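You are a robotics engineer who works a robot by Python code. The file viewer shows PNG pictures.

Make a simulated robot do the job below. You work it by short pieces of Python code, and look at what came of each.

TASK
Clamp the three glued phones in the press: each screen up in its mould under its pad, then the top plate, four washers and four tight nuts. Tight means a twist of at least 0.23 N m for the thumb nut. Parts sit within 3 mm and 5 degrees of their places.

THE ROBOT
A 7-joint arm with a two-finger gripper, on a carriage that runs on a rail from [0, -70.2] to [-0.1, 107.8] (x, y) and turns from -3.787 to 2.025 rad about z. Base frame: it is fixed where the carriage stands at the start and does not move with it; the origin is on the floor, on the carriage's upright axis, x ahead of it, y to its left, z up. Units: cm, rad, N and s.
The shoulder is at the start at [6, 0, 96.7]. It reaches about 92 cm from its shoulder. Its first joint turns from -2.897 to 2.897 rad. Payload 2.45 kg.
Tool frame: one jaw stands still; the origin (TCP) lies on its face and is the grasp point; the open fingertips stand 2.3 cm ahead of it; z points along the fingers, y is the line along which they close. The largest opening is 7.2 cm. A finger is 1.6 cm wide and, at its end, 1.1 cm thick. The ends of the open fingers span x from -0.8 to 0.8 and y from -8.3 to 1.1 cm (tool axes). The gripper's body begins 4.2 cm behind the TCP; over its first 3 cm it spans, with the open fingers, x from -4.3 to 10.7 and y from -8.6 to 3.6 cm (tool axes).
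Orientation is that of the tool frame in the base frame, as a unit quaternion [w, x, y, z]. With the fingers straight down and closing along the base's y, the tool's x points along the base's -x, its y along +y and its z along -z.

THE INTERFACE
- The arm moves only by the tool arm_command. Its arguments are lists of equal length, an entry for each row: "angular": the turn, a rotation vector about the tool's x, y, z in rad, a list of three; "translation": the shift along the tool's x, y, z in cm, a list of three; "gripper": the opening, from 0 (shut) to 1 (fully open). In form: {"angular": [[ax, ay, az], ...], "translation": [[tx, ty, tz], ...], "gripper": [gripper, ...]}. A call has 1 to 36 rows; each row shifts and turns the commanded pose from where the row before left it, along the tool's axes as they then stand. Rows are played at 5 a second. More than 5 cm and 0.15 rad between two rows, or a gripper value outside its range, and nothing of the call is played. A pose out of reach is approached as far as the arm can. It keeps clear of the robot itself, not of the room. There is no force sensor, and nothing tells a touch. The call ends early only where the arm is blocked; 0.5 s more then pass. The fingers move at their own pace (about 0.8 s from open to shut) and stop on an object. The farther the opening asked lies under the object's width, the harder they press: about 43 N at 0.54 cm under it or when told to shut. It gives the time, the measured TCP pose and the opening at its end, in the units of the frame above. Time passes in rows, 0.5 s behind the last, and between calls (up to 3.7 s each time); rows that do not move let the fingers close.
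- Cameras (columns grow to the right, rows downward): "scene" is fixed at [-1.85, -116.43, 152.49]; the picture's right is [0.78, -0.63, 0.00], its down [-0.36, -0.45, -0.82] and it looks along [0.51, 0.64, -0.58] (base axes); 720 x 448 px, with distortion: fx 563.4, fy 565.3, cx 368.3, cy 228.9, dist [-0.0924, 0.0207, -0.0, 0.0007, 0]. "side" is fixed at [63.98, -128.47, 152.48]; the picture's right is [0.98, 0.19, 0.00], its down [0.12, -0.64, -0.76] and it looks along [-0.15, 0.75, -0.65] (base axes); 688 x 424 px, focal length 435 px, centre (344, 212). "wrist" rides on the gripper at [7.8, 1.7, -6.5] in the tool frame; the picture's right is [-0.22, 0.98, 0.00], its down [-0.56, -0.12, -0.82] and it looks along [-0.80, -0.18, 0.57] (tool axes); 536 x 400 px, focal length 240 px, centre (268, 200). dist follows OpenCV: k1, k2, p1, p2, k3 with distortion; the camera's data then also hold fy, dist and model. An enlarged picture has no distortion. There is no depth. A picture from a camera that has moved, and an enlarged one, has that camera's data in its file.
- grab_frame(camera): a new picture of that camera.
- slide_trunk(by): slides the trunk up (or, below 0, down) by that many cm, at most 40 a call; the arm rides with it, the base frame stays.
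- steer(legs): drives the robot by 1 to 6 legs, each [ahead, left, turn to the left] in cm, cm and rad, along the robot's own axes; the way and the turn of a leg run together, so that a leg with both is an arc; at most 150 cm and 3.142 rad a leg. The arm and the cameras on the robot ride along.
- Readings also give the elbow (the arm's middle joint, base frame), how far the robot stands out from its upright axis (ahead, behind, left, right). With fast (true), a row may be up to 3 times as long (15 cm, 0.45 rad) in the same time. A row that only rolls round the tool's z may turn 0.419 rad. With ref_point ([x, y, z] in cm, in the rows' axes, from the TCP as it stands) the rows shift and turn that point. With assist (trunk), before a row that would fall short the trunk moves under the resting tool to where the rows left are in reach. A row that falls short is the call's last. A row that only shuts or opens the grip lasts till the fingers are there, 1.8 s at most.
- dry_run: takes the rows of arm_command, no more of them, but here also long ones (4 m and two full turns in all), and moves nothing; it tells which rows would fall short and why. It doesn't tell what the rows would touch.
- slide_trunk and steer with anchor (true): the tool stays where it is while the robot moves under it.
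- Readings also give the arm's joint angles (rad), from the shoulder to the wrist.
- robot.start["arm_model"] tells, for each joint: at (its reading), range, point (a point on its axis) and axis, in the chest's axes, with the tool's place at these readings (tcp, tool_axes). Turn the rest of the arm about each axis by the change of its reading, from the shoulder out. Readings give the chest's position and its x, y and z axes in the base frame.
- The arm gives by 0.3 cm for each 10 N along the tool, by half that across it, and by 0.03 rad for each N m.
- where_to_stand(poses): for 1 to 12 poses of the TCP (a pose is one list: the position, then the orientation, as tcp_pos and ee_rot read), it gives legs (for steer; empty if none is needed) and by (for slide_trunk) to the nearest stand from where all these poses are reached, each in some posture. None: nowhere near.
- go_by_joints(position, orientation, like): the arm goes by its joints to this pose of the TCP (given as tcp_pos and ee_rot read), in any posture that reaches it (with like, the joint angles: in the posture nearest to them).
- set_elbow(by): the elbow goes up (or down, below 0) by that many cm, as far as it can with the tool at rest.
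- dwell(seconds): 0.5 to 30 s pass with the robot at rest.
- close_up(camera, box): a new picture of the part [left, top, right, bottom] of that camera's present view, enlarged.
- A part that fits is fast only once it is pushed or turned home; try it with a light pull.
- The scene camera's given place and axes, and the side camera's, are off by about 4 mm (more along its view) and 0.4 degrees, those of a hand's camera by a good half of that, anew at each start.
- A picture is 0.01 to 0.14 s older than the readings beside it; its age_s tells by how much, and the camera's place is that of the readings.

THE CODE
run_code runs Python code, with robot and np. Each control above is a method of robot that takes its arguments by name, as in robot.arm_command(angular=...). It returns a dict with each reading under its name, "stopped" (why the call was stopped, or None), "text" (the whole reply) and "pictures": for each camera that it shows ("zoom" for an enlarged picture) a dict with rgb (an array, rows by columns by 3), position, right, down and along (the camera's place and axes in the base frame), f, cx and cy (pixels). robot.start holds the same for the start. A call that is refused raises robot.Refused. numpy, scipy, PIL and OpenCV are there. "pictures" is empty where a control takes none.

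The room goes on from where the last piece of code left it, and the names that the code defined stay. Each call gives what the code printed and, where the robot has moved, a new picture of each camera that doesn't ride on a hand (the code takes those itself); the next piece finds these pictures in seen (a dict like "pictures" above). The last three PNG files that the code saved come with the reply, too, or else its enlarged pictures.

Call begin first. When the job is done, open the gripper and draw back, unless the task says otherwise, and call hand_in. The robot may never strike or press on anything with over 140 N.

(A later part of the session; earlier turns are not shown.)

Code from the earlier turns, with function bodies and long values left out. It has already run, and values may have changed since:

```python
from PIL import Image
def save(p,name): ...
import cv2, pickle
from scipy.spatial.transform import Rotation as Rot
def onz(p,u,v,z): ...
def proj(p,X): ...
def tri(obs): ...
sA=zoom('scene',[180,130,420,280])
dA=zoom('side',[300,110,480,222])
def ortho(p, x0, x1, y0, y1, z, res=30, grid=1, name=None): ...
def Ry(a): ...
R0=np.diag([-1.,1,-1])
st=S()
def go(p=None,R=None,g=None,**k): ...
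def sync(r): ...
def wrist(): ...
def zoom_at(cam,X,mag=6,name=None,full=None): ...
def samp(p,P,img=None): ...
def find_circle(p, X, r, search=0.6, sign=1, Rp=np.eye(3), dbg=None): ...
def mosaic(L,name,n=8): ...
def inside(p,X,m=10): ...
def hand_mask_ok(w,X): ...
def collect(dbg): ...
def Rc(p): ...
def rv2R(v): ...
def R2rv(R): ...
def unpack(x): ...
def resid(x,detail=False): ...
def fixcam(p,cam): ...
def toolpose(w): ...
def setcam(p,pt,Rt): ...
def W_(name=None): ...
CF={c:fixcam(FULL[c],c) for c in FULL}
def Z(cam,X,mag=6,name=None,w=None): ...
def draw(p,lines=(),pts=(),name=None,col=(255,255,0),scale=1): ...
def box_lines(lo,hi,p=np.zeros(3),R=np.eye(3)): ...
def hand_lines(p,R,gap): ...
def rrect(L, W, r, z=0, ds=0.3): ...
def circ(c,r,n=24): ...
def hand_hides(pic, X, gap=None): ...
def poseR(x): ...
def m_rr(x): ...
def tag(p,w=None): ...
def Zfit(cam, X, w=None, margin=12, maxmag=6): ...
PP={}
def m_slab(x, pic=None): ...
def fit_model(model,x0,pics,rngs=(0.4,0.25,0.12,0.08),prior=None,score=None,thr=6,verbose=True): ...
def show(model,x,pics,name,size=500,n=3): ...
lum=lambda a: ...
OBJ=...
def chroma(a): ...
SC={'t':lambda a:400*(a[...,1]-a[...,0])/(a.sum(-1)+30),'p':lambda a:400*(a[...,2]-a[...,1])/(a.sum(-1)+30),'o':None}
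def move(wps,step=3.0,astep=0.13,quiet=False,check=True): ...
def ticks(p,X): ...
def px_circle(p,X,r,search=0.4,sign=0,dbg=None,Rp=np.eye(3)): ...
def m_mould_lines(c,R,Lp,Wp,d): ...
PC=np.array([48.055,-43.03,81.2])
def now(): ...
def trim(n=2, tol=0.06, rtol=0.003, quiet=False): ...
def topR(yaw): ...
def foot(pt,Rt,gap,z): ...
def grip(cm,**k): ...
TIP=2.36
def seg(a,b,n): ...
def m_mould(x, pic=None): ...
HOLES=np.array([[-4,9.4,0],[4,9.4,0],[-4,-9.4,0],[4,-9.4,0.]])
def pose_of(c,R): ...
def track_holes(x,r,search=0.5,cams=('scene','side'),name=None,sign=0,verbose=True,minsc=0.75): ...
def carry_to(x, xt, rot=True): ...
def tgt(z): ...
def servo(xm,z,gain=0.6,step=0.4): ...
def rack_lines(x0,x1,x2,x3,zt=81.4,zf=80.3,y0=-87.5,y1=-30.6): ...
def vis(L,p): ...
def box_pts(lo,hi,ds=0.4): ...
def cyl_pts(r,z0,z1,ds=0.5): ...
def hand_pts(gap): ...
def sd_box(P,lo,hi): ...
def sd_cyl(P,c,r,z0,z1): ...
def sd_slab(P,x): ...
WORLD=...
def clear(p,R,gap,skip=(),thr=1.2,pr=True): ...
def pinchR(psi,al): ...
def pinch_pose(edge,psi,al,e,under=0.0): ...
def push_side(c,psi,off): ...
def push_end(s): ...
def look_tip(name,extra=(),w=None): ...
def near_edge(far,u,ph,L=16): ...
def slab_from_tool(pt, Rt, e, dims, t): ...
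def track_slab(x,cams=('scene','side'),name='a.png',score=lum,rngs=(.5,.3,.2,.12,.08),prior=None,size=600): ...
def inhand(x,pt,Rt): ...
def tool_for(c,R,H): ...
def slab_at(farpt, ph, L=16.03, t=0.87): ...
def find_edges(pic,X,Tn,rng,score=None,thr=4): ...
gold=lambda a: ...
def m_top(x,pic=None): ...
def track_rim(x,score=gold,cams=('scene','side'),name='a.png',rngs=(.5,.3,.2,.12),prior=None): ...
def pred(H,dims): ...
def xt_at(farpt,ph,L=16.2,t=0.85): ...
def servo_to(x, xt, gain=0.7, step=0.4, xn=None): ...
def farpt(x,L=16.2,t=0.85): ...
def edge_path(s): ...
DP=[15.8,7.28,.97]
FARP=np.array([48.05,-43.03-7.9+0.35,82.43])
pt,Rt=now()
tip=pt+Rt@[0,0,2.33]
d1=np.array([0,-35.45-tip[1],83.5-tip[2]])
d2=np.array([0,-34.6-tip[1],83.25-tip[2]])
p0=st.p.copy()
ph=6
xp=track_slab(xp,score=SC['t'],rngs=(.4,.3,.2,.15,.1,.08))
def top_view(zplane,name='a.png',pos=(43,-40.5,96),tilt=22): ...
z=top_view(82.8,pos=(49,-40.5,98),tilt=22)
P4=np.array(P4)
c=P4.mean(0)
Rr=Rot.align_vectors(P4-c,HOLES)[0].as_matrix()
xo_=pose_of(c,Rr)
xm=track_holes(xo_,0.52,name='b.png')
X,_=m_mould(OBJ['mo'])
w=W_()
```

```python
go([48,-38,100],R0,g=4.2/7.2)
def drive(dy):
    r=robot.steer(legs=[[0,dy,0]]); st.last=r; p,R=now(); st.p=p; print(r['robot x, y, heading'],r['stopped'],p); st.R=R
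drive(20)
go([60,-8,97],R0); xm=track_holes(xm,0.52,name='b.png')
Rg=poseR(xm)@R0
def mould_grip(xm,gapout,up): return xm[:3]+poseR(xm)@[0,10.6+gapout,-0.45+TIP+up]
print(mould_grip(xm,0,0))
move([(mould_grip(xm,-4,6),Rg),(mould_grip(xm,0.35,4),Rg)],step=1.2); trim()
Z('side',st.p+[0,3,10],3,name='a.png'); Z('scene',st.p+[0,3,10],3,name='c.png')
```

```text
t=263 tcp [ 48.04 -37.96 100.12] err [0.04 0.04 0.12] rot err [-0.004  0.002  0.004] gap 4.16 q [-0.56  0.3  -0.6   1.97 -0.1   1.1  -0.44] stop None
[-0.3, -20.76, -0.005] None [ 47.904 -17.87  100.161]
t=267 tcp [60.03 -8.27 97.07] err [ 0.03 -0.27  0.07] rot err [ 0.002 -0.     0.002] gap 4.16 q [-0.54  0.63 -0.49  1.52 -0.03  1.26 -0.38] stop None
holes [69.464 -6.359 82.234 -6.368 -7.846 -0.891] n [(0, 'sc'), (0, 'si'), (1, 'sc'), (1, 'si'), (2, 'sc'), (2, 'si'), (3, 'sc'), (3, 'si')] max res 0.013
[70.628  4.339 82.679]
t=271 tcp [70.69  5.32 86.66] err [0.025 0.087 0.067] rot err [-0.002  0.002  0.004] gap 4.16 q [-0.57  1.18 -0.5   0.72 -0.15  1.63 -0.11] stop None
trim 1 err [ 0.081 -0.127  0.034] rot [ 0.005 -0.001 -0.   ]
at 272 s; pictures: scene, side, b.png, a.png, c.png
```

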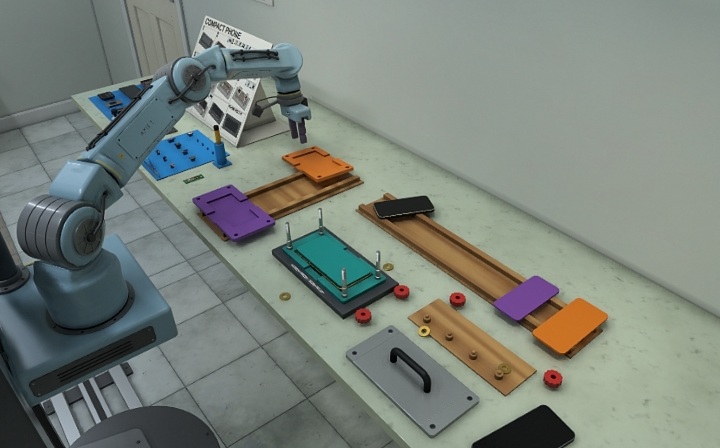

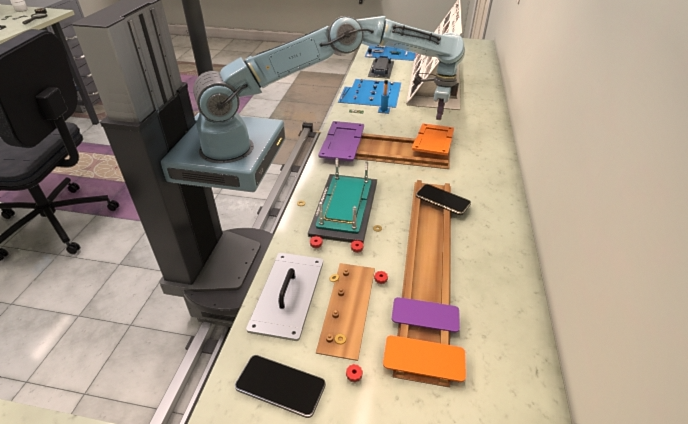

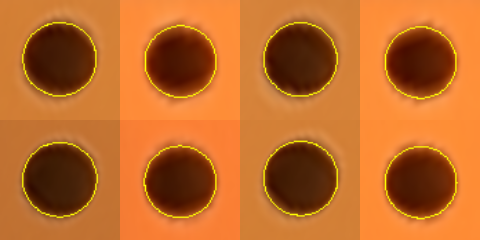

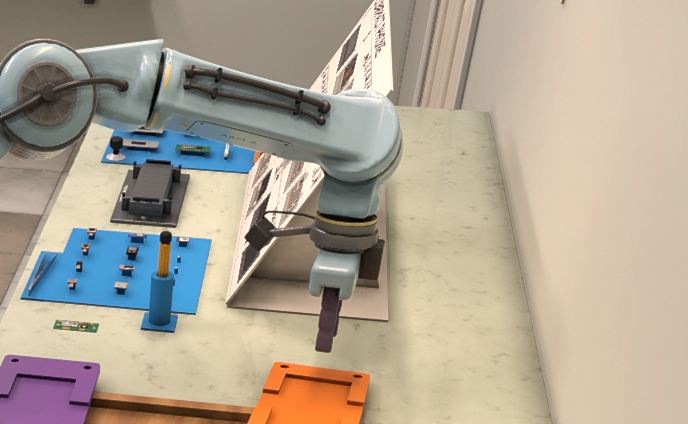

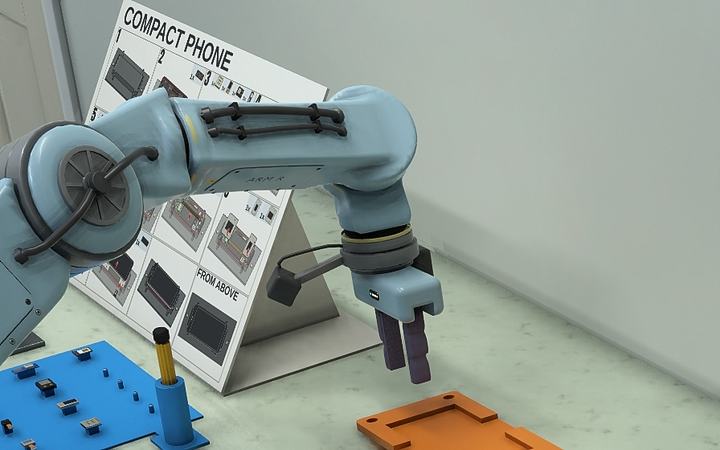

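```python
go(mould_grip(xm,0.35,1.0),step=0.8); print(now()[0]-st.p)
go(mould_grip(xm,0.3,0.1),step=0.3); print(now()[0]-st.p)
go(mould_grip(xm,0.02,0.0),step=0.3); print(now()[0]-st.p)
w=W_(); z=Zfit('wrist',np.array([w['pt']+w['Rt']@[0,1.5,2.5],w['pt']+w['Rt']@[0,-5.5,2.5]]),w); save(z,'b.png')
grip(0)
pt,Rt=now(); H=inhand(xm,pt,Rt)
go(st.p+[0,0,1.5],step=0.4)
xm=track_holes(pred(H,[]),0.52,name='a.png'); print(pred(H,[]))
```

```text
t=273 tcp [70.66  4.82 83.55] err [-0.006 -0.001 -0.072] rot err [ 0.005 -0.    -0.   ] gap 4.16 q [-0.57  1.2  -0.49  0.77 -0.11  1.53 -0.08] stop None
[ 0.075 -0.035 -0.022]
t=274 tcp [70.87  4.68 82.65] err [ 0.209  0.032 -0.087] rot err [ 0.005 -0.    -0.   ] gap 4.16 q [-0.57  1.2  -0.48  0.78 -0.1   1.5  -0.07] stop None
[ 0.122  0.02  -0.087]
t=275 tcp [70.69  4.42 82.59] err [ 0.06   0.061 -0.086] rot err [ 0.003 -0.    -0.   ] gap 4.13 q [-0.57  1.2  -0.48  0.8  -0.1   1.49 -0.08] stop None
[ 0.027  0.049 -0.043]
t=276 tcp [70.54  4.25 82.65] err [-0.09  -0.109 -0.026] rot err [-0.001 -0.    -0.   ] gap 3.1 q [-0.57  1.2  -0.49  0.8  -0.1   1.5  -0.08] stop None
t=277 tcp [70.82  4.26 84.11] err [ 0.19  -0.099 -0.066] rot err [ 0.005 -0.     0.002] gap 3.1 q [-0.58  1.19 -0.52  0.79 -0.08  1.53 -0.1 ] stop None
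holes [69.56  -6.306 83.545 -6.22  -7.423 -0.816] n [(0, 'sc'), (0, 'si'), (1, 'sc'), (1, 'si'), (2, 'sc'), (2, 'si'), (3, 'sc'), (3, 'si')] max res 0.015
[69.694 -6.337 83.562 -6.218 -7.453 -0.9  ]
at 277 s; pictures: scene, side, b.png, a.png
```

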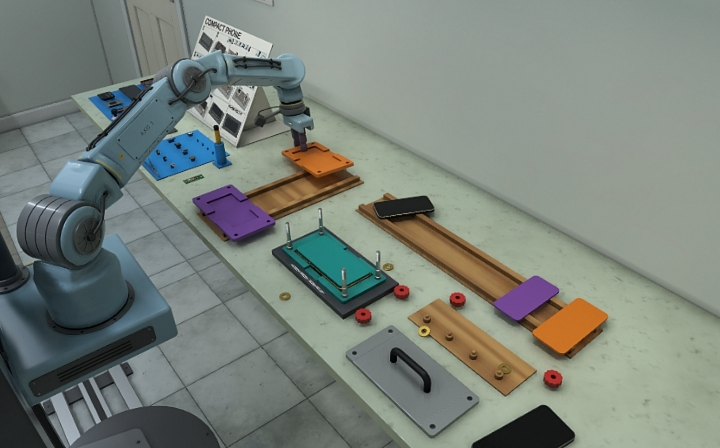

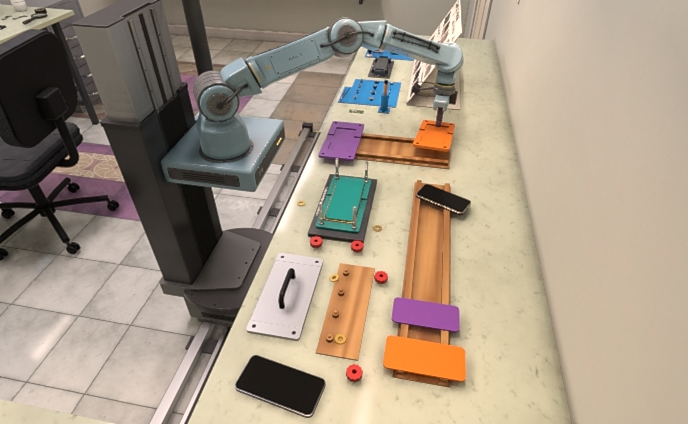

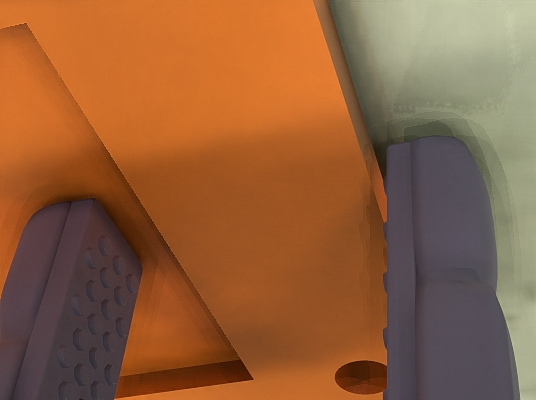

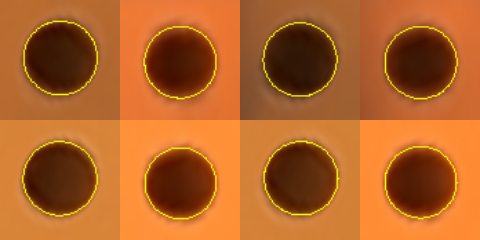

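```python
pt,Rt=now(); H=inhand(xm,pt,Rt)
pa,Ra=carry_to(xm,np.array([65,-12,90,0,0,0.])); p1,R1=carry_to(xm,tgt(92))
move([(st.p+[-0.5,-1.5,3],None),(pa,Ra),(pa+[-3,-3,4],Ra),(p1+[0,0,2],R1),(p1,R1)],step=2,astep=0.06); print(st.last['elbow'])
xm=track_holes(pred(H,[]),0.52)
for z in(90.8,90.1,89.65):
    servo(xm,z,0.7); xm=track_holes(tgt(z),0.52,search=0.3,name='a.png')
```

```text
t=283 tcp [ 48.19 -32.61  93.74] err [ 0.198 -0.126 -0.271] rot err [ 0.001 -0.001  0.   ] gap 3.1 q [-0.15  0.43 -0.53  2.    0.06  0.92 -0.8 ] stop None
[25.81, -19.71, 132.34]
holes [ 48.201 -43.098  91.923   0.114  -0.182   0.114] n [(0, 'sc'), (0, 'si'), (1, 'sc'), (1, 'si'), (2, 'sc'), (2, 'si'), (3, 'sc'), (3, 'si')] max res 0.01
t=284 tcp [ 48.13 -32.57  92.78] err [ 0.228 -0.129 -0.131] rot err [-0.001  0.     0.002] gap 3.1 q [-0.14  0.44 -0.52  2.02  0.08  0.88 -0.8 ] stop None
holes [ 48.028 -42.988  90.927   0.116  -0.213   0.126] n [(0, 'sc'), (0, 'si'), (1, 'si'), (2, 'sc'), (2, 'si'), (3, 'sc'), (3, 'si')] max res 0.007
t=284 tcp [ 48.03 -32.45  91.85] err [ 0.097  0.025 -0.262] rot err [ 0.009 -0.002 -0.003] gap 3.1 q [-0.12  0.45 -0.51  2.03  0.11  0.85 -0.81] stop None
holes [ 47.881 -43.001  89.878  -0.385   0.422  -0.164] n [(0, 'sc'), (0, 'si'), (1, 'si'), (2, 'sc'), (2, 'si'), (3, 'sc'), (3, 'si')] max res 0.007
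t=285 tcp [ 48.01 -32.56  91.59] err [ 0.001 -0.076 -0.239] rot err [ 0.004 -0.004  0.001] gap 3.1 q [-0.13  0.46 -0.51  2.03  0.11  0.84 -0.81] stop None
holes [ 48.042 -43.075  89.729   0.117  -0.091  -0.254] n [(0, 'sc'), (0, 'si'), (1, 'si'), (2, 'sc'), (2, 'si'), (3, 'sc'), (3, 'si')] max res 0.006
at 285 s; pictures: scene, side, a.png
```

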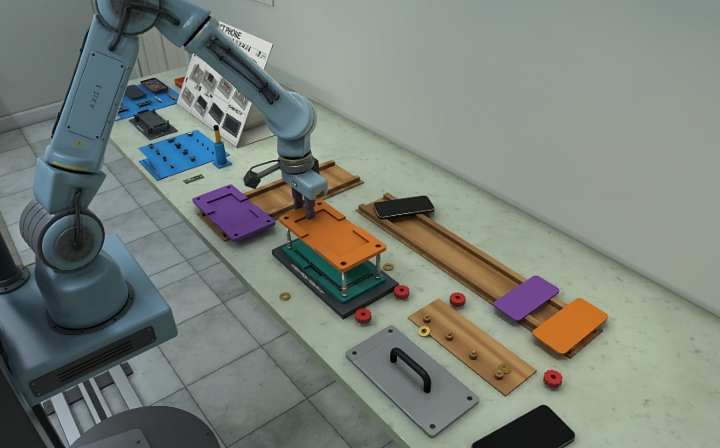

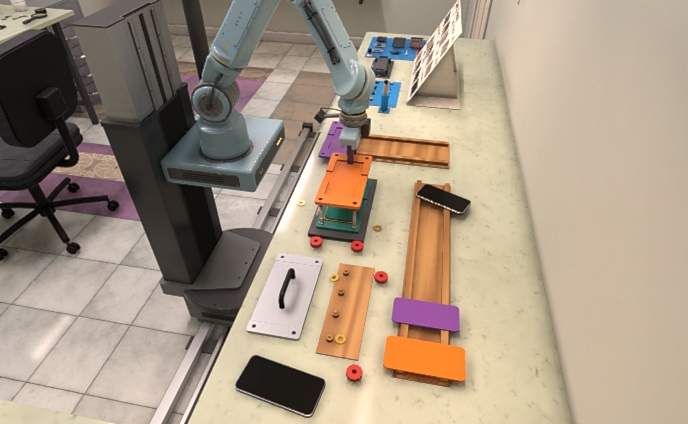

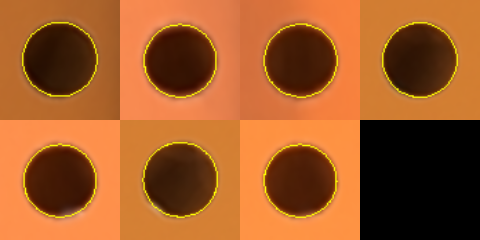

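```python
def descend(xm,zs,r,gain=0.35,**k):
    for z in zs:
        servo(xm,z,gain,step=0.2 if xm[2]-z<0.8 else 0.35); xm=track_holes(tgt(z),r,search=0.35,minsc=0.6,name='a.png',**k)
        if xm[2]-z>0.25 or np.abs(xm[4:6]).max()>1.0: print('LAG/TILT'); break
    return xm
xm=descend(xm,(89.2,88.6,87.2,85.9,85.25,84.8,84.3),0.52)
Z('side',PC+[0,0,4],4,name='b.png')
```

```text
t=286 tcp [ 48.21 -32.41  91.06] err [ 0.185  0.059 -0.246] rot err [ 0.003 -0.006  0.001] gap 3.1 q [-0.12  0.47 -0.5   2.04  0.12  0.82 -0.81] stop None
holes [ 48.141 -42.959  89.179   0.127  -0.107  -0.206] n [(0, 'sc'), (0, 'si'), (1, 'si'), (2, 'sc'), (2, 'si'), (3, 'sc'), (3, 'si')] max res 0.007
t=287 tcp [ 48.07 -32.53  90.48] err [ 0.065 -0.034 -0.254] rot err [ 0.001 -0.003  0.002] gap 3.1 q [-0.12  0.48 -0.5   2.04  0.13  0.81 -0.81] stop None
holes [ 48.065 -43.06   88.631   0.126  -0.281   0.054] n [(0, 'sc'), (0, 'si'), (1, 'si'), (2, 'sc'), (2, 'si'), (3, 'sc'), (3, 'si')] max res 0.008
t=288 tcp [ 48.14 -32.52  89.06] err [ 0.131 -0.031 -0.261] rot err [ 0.001 -0.003  0.003] gap 3.1 q [-0.12  0.51 -0.5   2.05  0.18  0.78 -0.83] stop None
holes [ 48.088 -43.097  87.224   0.114  -0.044  -0.028] n [(0, 'sc'), (0, 'si'), (1, 'si'), (2, 'sc'), (2, 'si'), (3, 'sc'), (3, 'si')] max res 0.016
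t=289 tcp [ 48.08 -32.46  87.88] err [ 0.074  0.006 -0.12 ] rot err [ 0.001 -0.001  0.003] gap 3.1 q [-0.1   0.53 -0.48  2.06  0.21  0.74 -0.84] stop None
holes [ 48.056 -42.978  85.9     0.107  -0.036   0.144] n [(0, 'sc'), (0, 'si'), (1, 'si'), (2, 'sc'), (2, 'si'), (3, 'sc'), (3, 'si')] max res 0.011
t=291 tcp [ 48.23 -32.42  87.15] err [ 0.22   0.065 -0.202] rot err [ 0.    -0.002  0.004] gap 3.1 q [-0.09  0.54 -0.47  2.07  0.22  0.72 -0.84] stop None
holes [ 48.057 -42.978  85.326   0.114  -0.092   0.043] n [(0, 'sc'), (0, 'si'), (1, 'si'), (2, 'sc'), (2, 'si'), (3, 'sc'), (3, 'si')] max res 0.009
t=292 tcp [ 48.14 -32.51  86.69] err [ 0.124 -0.006 -0.142] rot err [-0.002 -0.002  0.003] gap 3.1 q [-0.09  0.55 -0.46  2.07  0.23  0.7  -0.84] stop None
holes [ 48.059 -43.035  84.815   0.02   -0.243   0.083] n [(0, 'sc'), (0, 'si'), (1, 'si'), (2, 'sc'), (2, 'si'), (3, 'sc'), (3, 'si')] max res 0.011
t=292 tcp [ 48.03 -32.6   86.18] err [ 0.015 -0.095 -0.153] rot err [-0.004 -0.003  0.003] gap 3.1 q [-0.08  0.56 -0.45  2.08  0.25  0.68 -0.84] stop None
holes [ 48.045 -43.044  84.337   0.068  -0.104   0.09 ] n [(0, 'sc'), (0, 'si'), (1, 'si'), (2, 'sc'), (2, 'si'), (3, 'sc'), (3, 'si')] max res 0.018
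at 293 s; pictures: scene, side, a.png, b.png
```

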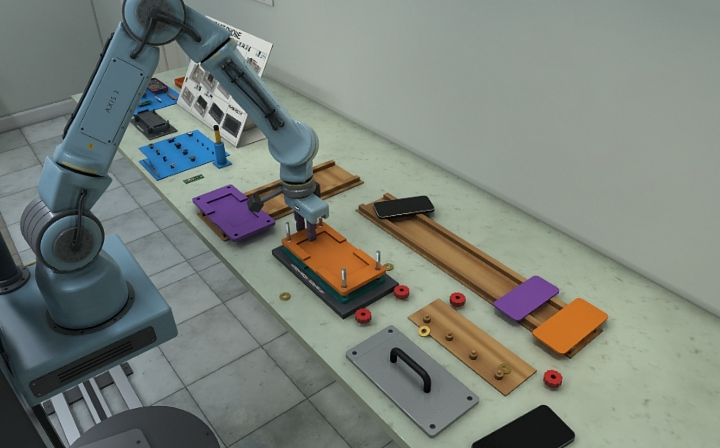

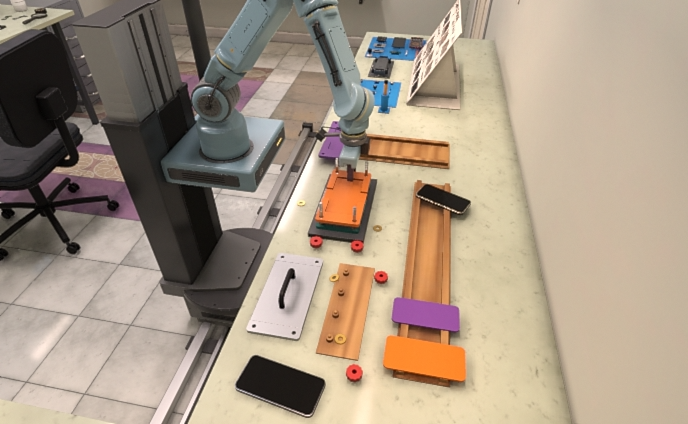

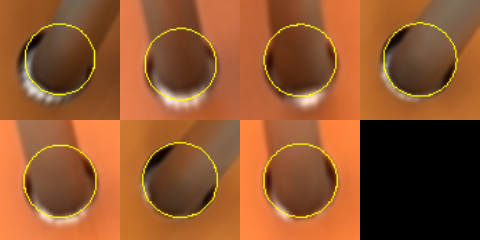

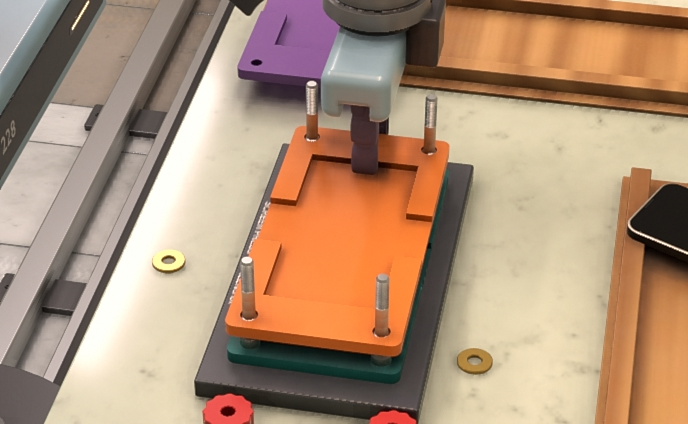

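```python
go(st.p+[0,0,-0.6],step=0.15); print(now()[0]-st.p)
grip(4.1); go(st.p+[0,0.2,0]); go(st.p+[0,0,1.5],step=0.5); go(st.p+[0,0,10],step=2)
OBJ['mo'][:6]=tgt(83.72)
def fit_mould(x,name='a.png',dims=.01):
    X,_=m_mould(x); w=W_(); pics=[Zfit(c,X,w,margin=4) for c in('scene','side')]
    x=fit_model(m_mould,x,pics,rngs=(.25,.15,.1,.06),prior=[1,1,1,5,3,3,.01,.01,dims,dims,.01],score=None,thr=6); show(m_mould,x,pics,name,size=700); return x
OBJ['mo']=fit_mould(OBJ['mo'],dims=.1); st.stack=83.75; WORLD.pop('mo')
```

```text
t=294 tcp [ 48.08 -32.58  85.63] err [ 0.065 -0.075 -0.103] rot err [-0.006 -0.003  0.003] gap 3.1 q [-0.08  0.57 -0.45  2.08  0.26  0.66 -0.84] stop None
[ 0.03  -0.044 -0.129]
t=295 tcp [ 48.04 -32.59  85.58] err [ 0.025 -0.085 -0.153] rot err [0.    0.001 0.001] gap 4.06 q [-0.07  0.57 -0.44  2.08  0.26  0.67 -0.85] stop None
t=295 tcp [ 48.06 -32.4   85.6 ] err [ 0.045 -0.095 -0.133] rot err [0.    0.001 0.001] gap 4.13 q [-0.07  0.57 -0.44  2.08  0.26  0.67 -0.85] stop None
t=296 tcp [ 48.05 -32.34  87.08] err [ 0.035 -0.035 -0.153] rot err [ 0.004 -0.001  0.005] gap 4.04 q [-0.09  0.54 -0.46  2.07  0.23  0.71 -0.84] stop None
t=298 tcp [ 48.05 -32.32  97.01] err [ 0.035 -0.015 -0.223] rot err [ 0.004 -0.001  0.005] gap 4.04 q [-0.19  0.38 -0.57  1.97 -0.    1.02 -0.8 ] stop None
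fit [ 48.084 -43.047  83.658  -0.021  -0.025   0.088  21.2    10.609  14.883   7.199   0.531] n [234, 238] med 0.001
at 298 s; pictures: scene, side, a.png
```

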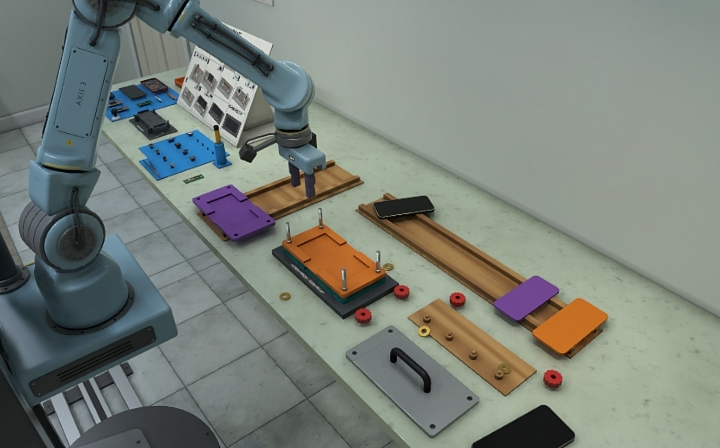

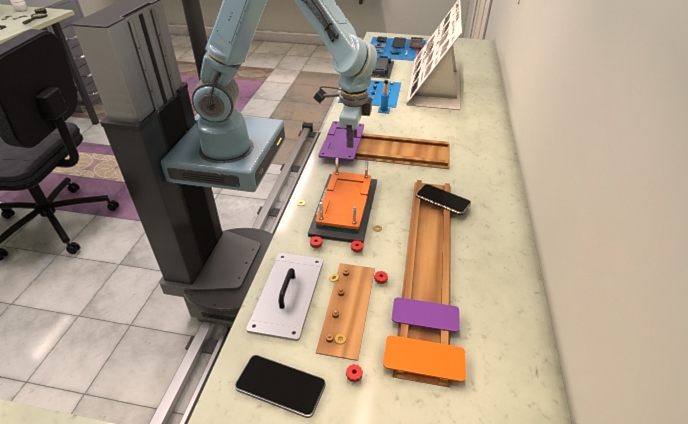

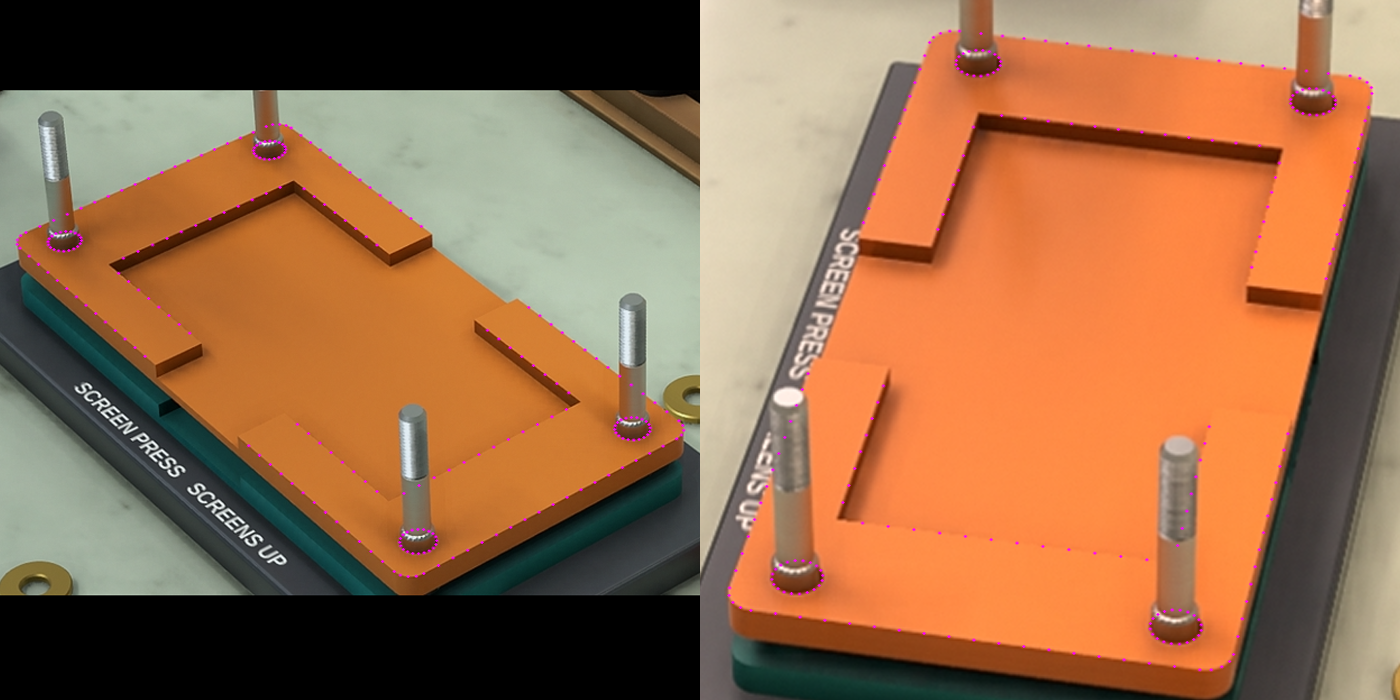

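```python
go([48,-30,99],R0,g=1)
drive(-34)
move([([47,-85,95],topR(-10)),([46.5,-89.3,89],topR(-10))],step=2.5); trim(); print(st.last['elbow'])
DM=[14.7,7.08,.9,.85]
x=track_slab(np.r_[45.9,-92.8,80.85,80,0,0,DM],cams=('side','wrist'),prior=[1,1,.03,5,.1,.1,.2,.2,.05,.02],rngs=(.4,.3,.2,.12,.08),score=lum,size=700)
```

```text
t=298 tcp [ 48.06 -30.06  98.78] err [ 0.06 -0.06 -0.22] rot err [ 0.002 -0.002 -0.   ] gap 7.16 q [-0.25  0.34 -0.58  1.96 -0.05  1.06 -0.74] stop None
[0.09, -54.87, -0.001] None [ 48.062 -64.281  98.711]
t=304 tcp [ 46.51 -89.2   88.87] err [ 0.01  0.1  -0.13] rot err [0.004 0.002 0.004] gap 7.21 q [ 0.34  0.7  -0.52  1.71  0.18  1.   -1.16] stop None
trim 1 err [-0.112  0.04   0.111] rot [-0.003 -0.005  0.003]
[32.17, -66.73, 126.02]
fit [ 46.018 -92.827  80.852  80.231  -0.125   0.04   14.304   6.666   0.874   0.845] n [101, 77] med 0.0118
at 305 s; pictures: scene, side, a.png
```

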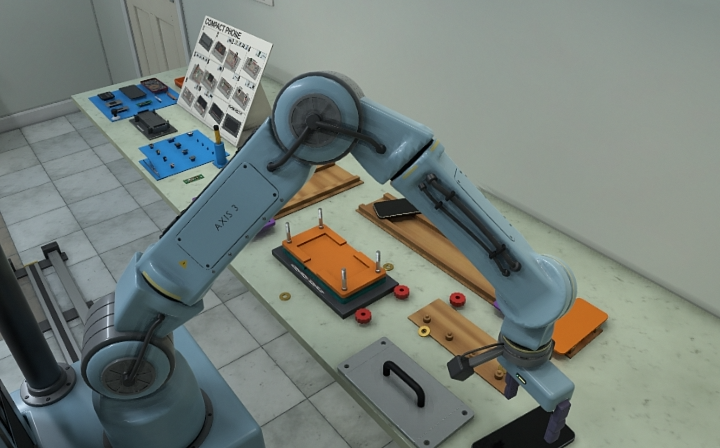

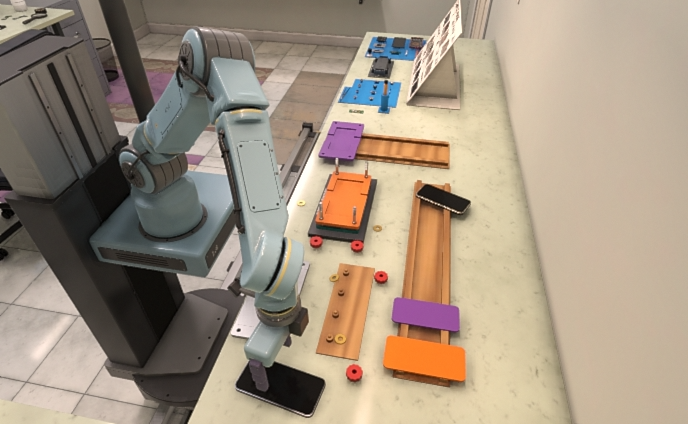

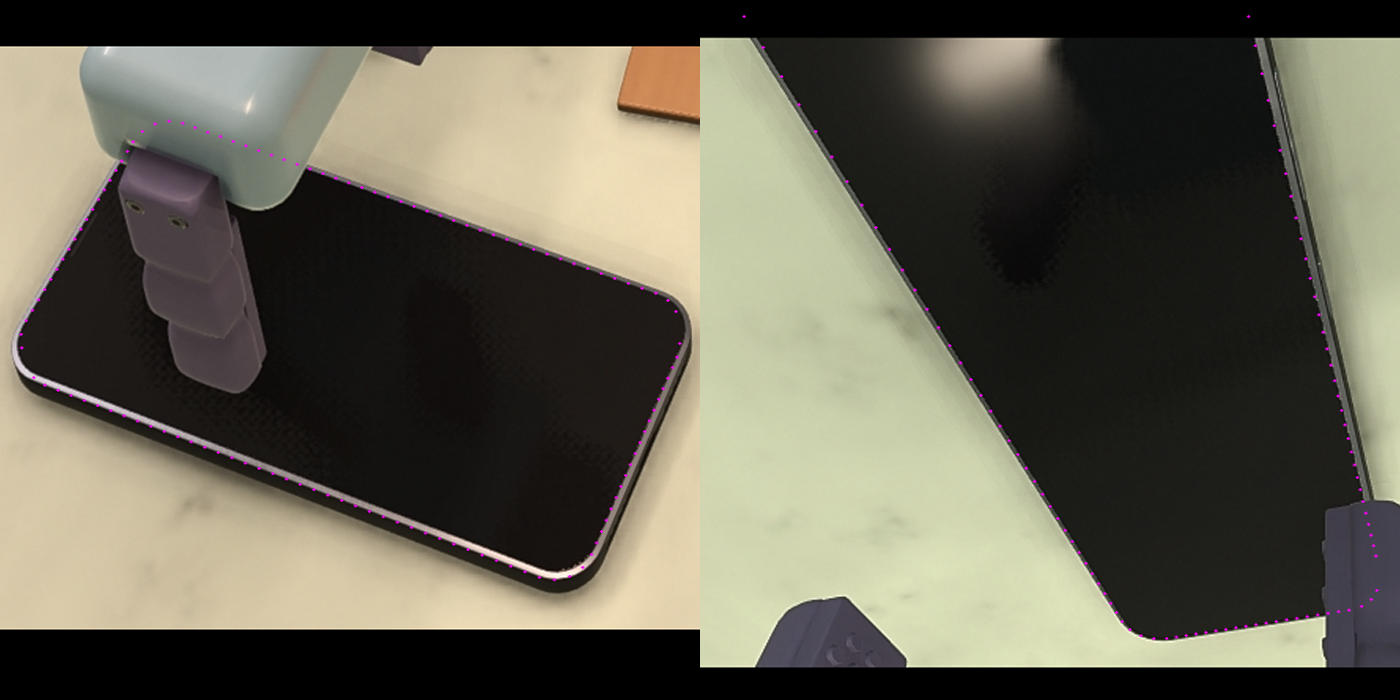

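```python
a=robot.start['pictures']['scene']['rgb'].astype(float); b=seen['scene']['rgb'].astype(float)
d1=np.clip(np.abs(a-b).mean(-1)*4,0,255).astype(np.uint8)
a=robot.start['pictures']['side']['rgb'].astype(float); b=seen['side']['rgb'].astype(float)
d2=np.clip(np.abs(a-b).mean(-1)*4,0,255).astype(np.uint8)
Image.fromarray(np.hstack([d1[:424],d2])).save('b.png')
z=Z('scene',[40,-73,81],3.5,name='c.png'); ortho(z,28,58,-90,-56,80.72,res=24,grid=2,name='a.png')
```

```text
at 305 s; pictures: b.png, c.png, a.png
```

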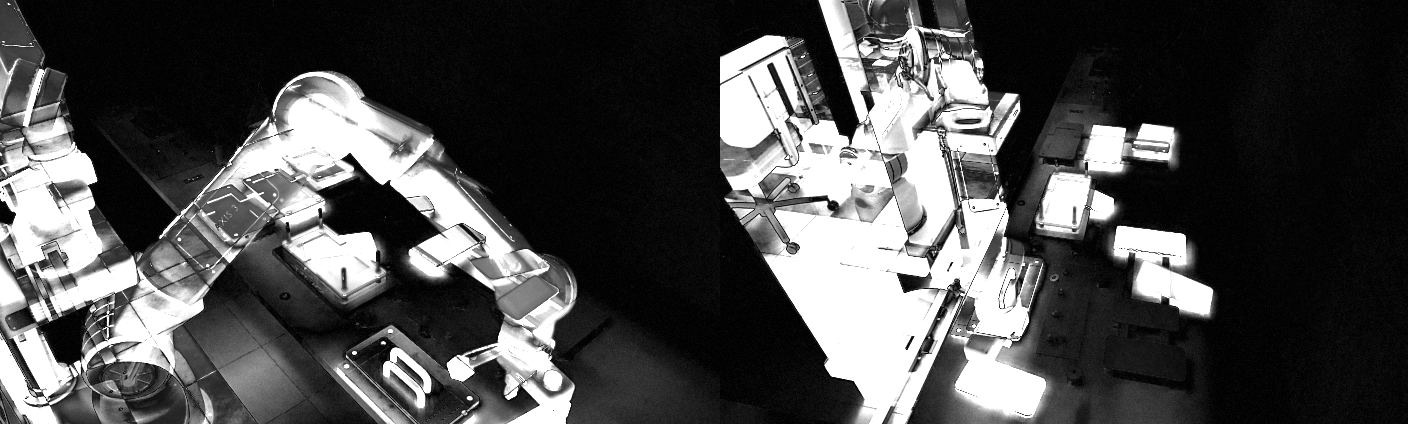

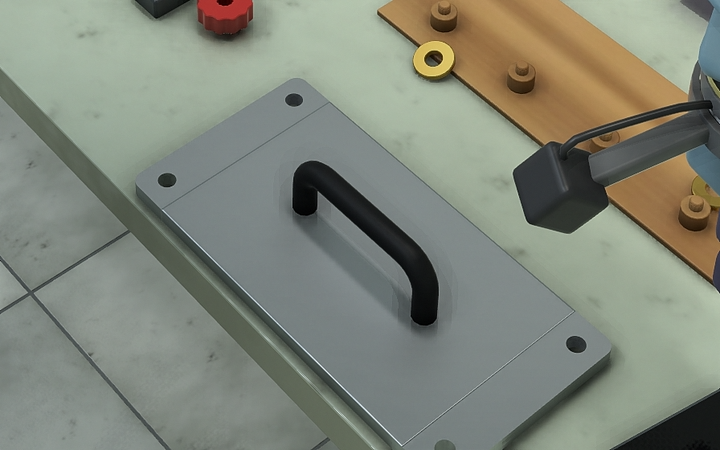

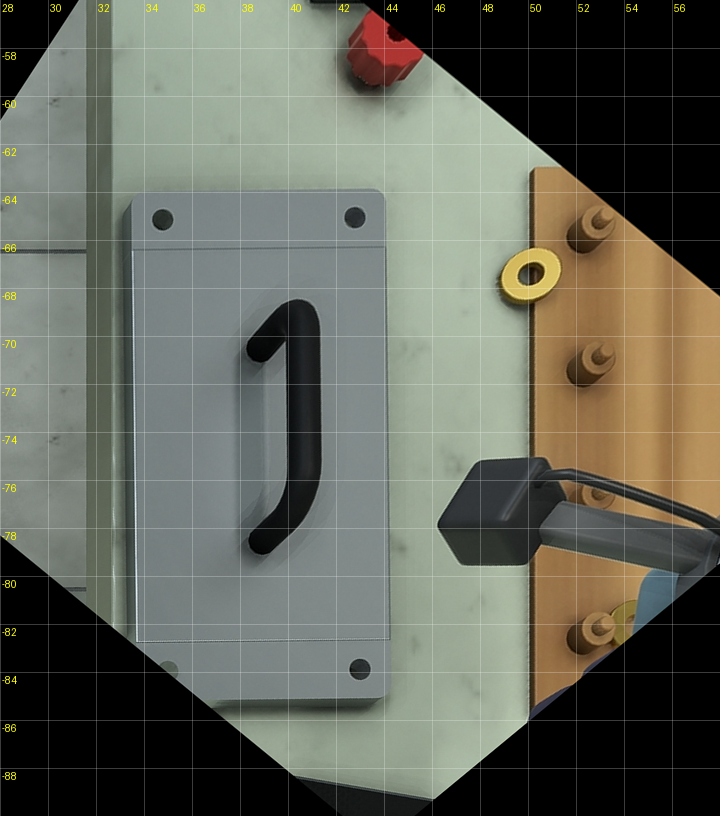

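```python
WORLD['plate']=lambda P:np.minimum(sd_box(P,[33.4,-85.2,80],[44.3,-63.8,80.75]),sd_box(P,[38.1,-79.2,80],[39.5,-69.8,84.3]))
Rg=topR(x[3]-90); pg=x[:3]+Rg[:,1]*3.6; pg[2]=80.85+0.35+TIP
go(pg+[0,0,1],Rg,step=1.2); go(pg,step=0.4)
def lateral(x,dims,ztop,name='a.png',score=lum,free=.003):
    w=W_(); pt,Rt=w['pt'],w['Rt']
    z=Zfit('wrist',np.array([pt+Rt@[0,1.2,2.6],pt+Rt@[0,-8.3,2.6],pt+Rt@[4,-3,2.6],pt+Rt@[4,1,2.6],pt+Rt@[-6,-3,2.6]]),w)
    x=np.array(x); x[2]=ztop; x[6:9]=dims
    x=fit_model(m_top,x,[z],rngs=(.25,.15,.08,.05),prior=[1,1,.1,5,.05,.05,.003,free,.003,.003],score=score)
    c=Rt.T@(x[:3]-pt); a=Rt.T@poseR(x)[:,1]; ang=np.degrees(np.arctan(a[1]/a[0])); yc=c[1]-c[0]*a[1]/a[0]
    print('in tool: centre',c,'y at fingers',round(yc,3),'angle',round(ang,2))
    im=draw(z,foot(pt,Rt,st.last['finger_gap'],x[2]),scale=2); X=m_top(x)[0]; 
    for u_,v_ in (proj(z,X[(X-z['position'])@z['along']>2])+.5)*2-.5:
        if abs(u_)<3000 and abs(v_)<3000: cv2.circle(im,(int(u_),int(v_)),2,(255,0,255),-1)
    Image.fromarray(im).save(name); return x,c,yc,ang
x,c,yc,ang=lateral(x,[14.3,6.67,.75],80.85,free=.1)
```

```text
t=307 tcp [ 46.4  -89.21  84.76] err [-0.229  0.069  0.2  ] rot err [-0.003 -0.006 -0.002] gap 7.19 q [ 0.37  0.75 -0.48  1.74  0.25  0.88 -1.16] stop None
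t=308 tcp [ 46.42 -89.28  83.79] err [-0.209 -0.001  0.23 ] rot err [-0.004 -0.006 -0.002] gap 7.19 q [ 0.38  0.77 -0.47  1.75  0.27  0.86 -1.17] stop None
fit [ 45.892 -92.721  80.899  80.224  -0.124   0.039  14.3     6.738   0.75    0.845] n [57] med 0.0055
in tool: centre [-0.054 -3.51   2.9  ] y at fingers -3.51 angle -0.12
at 308 s; pictures: scene, side, a.png
```

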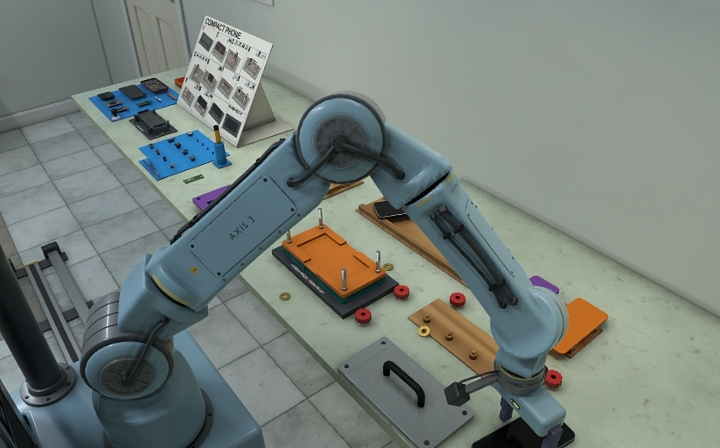

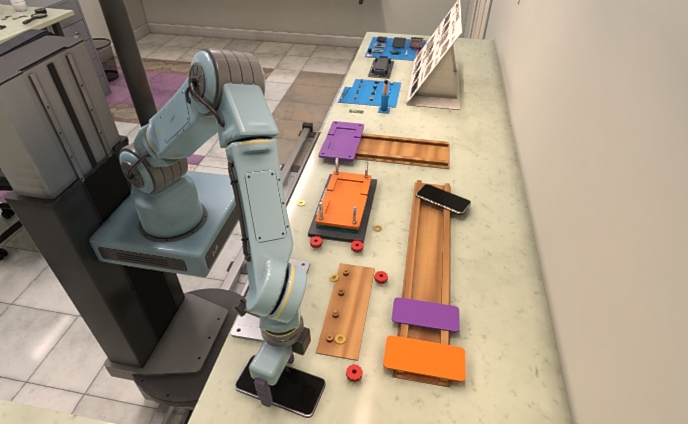

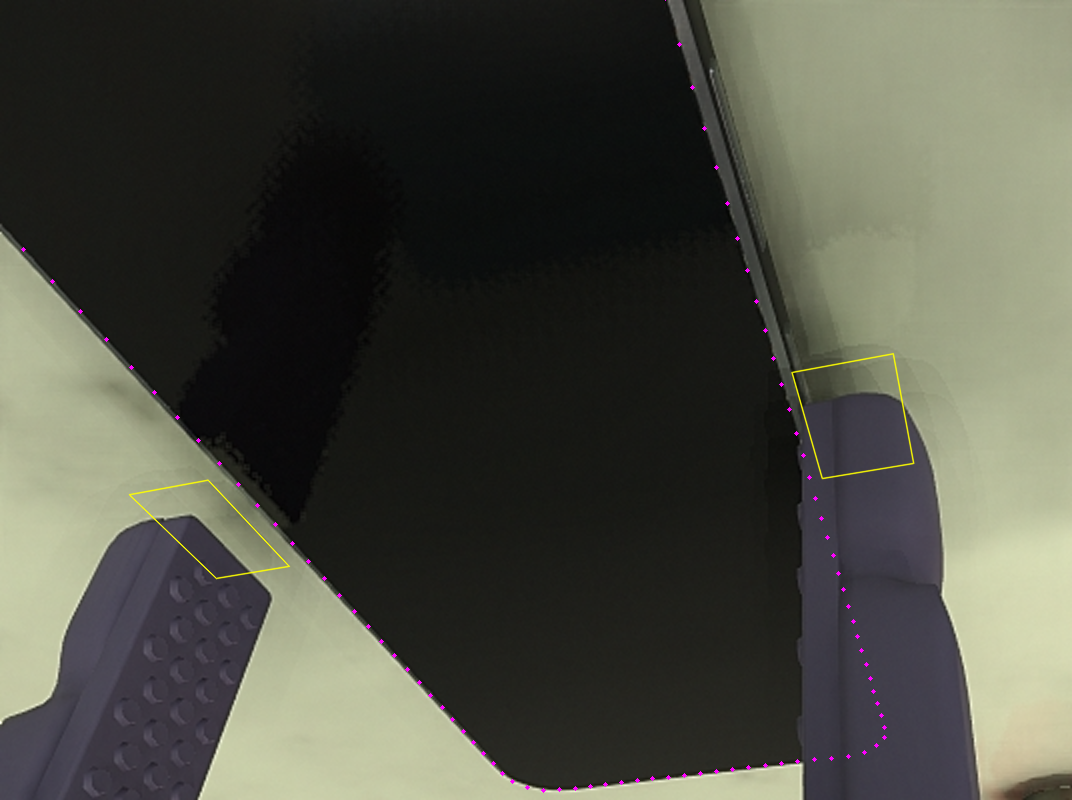

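```python
go(st.p+st.R[:,1]*0.07+[0,0,-0.35],step=0.2); x,c,yc,ang=lateral(x,[14.3,6.738,.75],80.88)
go(st.p+st.R[:,1]*np.clip((yc+3.58)*0.7,-.06,.06)+[0,0,-0.35],step=0.15); x,c,yc,ang=lateral(x,[14.3,6.738,.75],80.88)
```

```text
t=308 tcp [ 46.44 -89.35  83.33] err [-0.201 -0.14   0.12 ] rot err [-0.002 -0.004 -0.002] gap 7.19 q [ 0.38  0.78 -0.47  1.75  0.27  0.85 -1.17] stop None
fit [ 45.763 -92.724  80.891  80.654  -0.123   0.039  14.3     6.738   0.75    0.845] n [43] med 0.0008
in tool: centre [ 0.079 -3.459  2.453] y at fingers -3.459 angle -0.54
t=309 tcp [ 46.55 -89.09  83.26] err [-0.101  0.061  0.4  ] rot err [-0.006 -0.005 -0.002] gap 7.19 q [ 0.38  0.78 -0.47  1.75  0.28  0.84 -1.16] stop None
fit [ 45.764 -92.618  80.954  80.458  -0.122   0.041  14.3     6.738   0.75    0.845] n [39] med 0.0039
in tool: centre [ 0.207 -3.608  2.25 ] y at fingers -3.607 angle -0.36
at 309 s; pictures: scene, side, a.png
```

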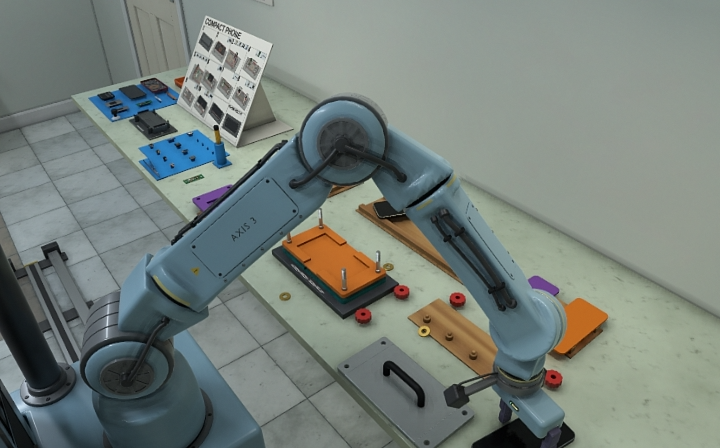

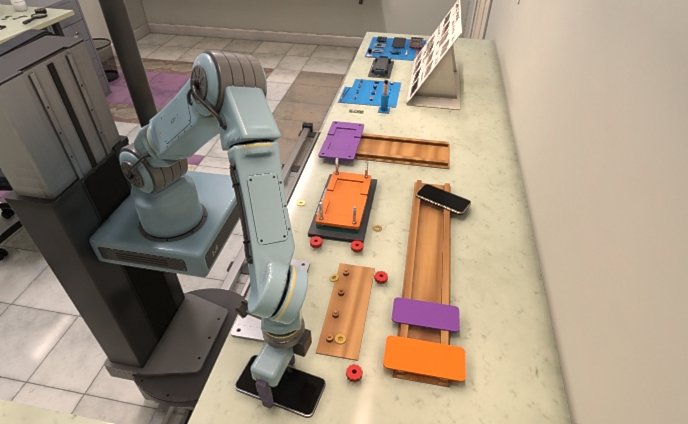

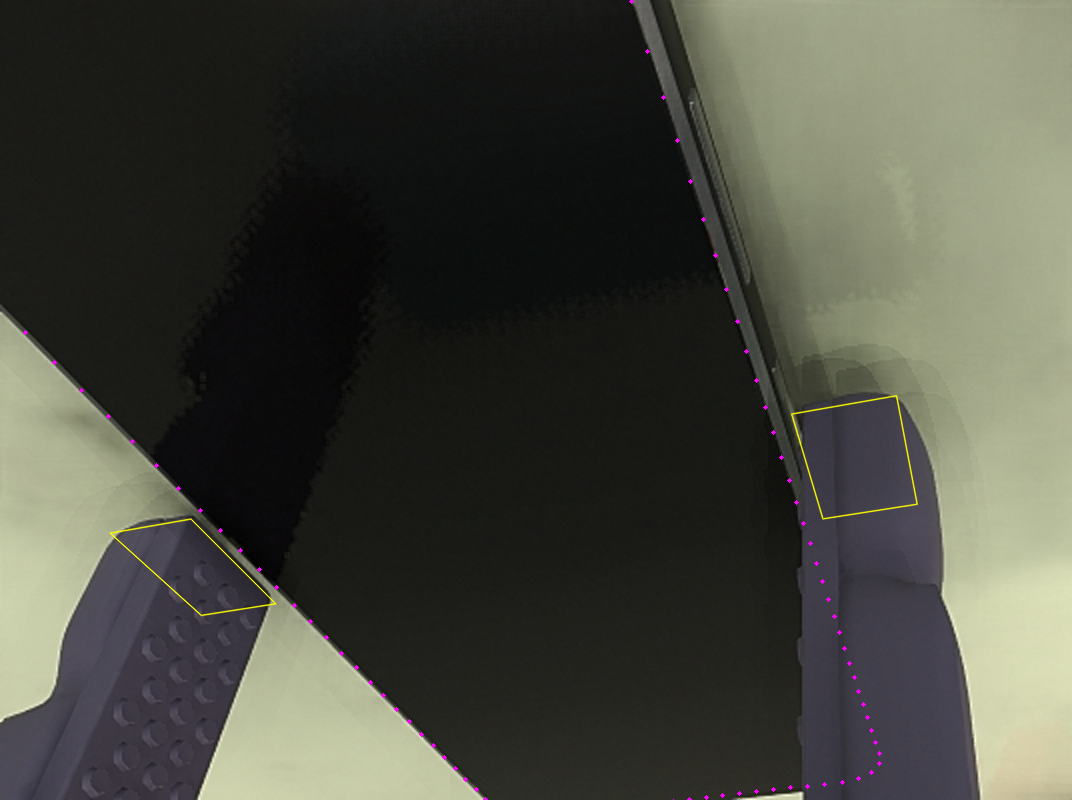

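```python
go(st.p+[0,0,-0.25],step=0.12); print(now()[0]); x,c,yc,ang=lateral(x,[14.3,6.738,.75],80.88)
```

```text
t=310 tcp [ 46.54 -89.18  83.02] err [-0.111 -0.029  0.41 ] rot err [-0.016 -0.003  0.   ] gap 7.17 q [ 0.37  0.78 -0.47  1.75  0.28  0.83 -1.15] stop None
[ 46.497 -89.125  83.026]
fit [ 45.757 -92.665  80.879  80.69   -0.122   0.041  14.3     6.738   0.75    0.845] n [39] med 0.0003
in tool: centre [ 0.143 -3.583  2.199] y at fingers -3.582 angle -0.4
at 310 s; pictures: scene, side, a.png
```

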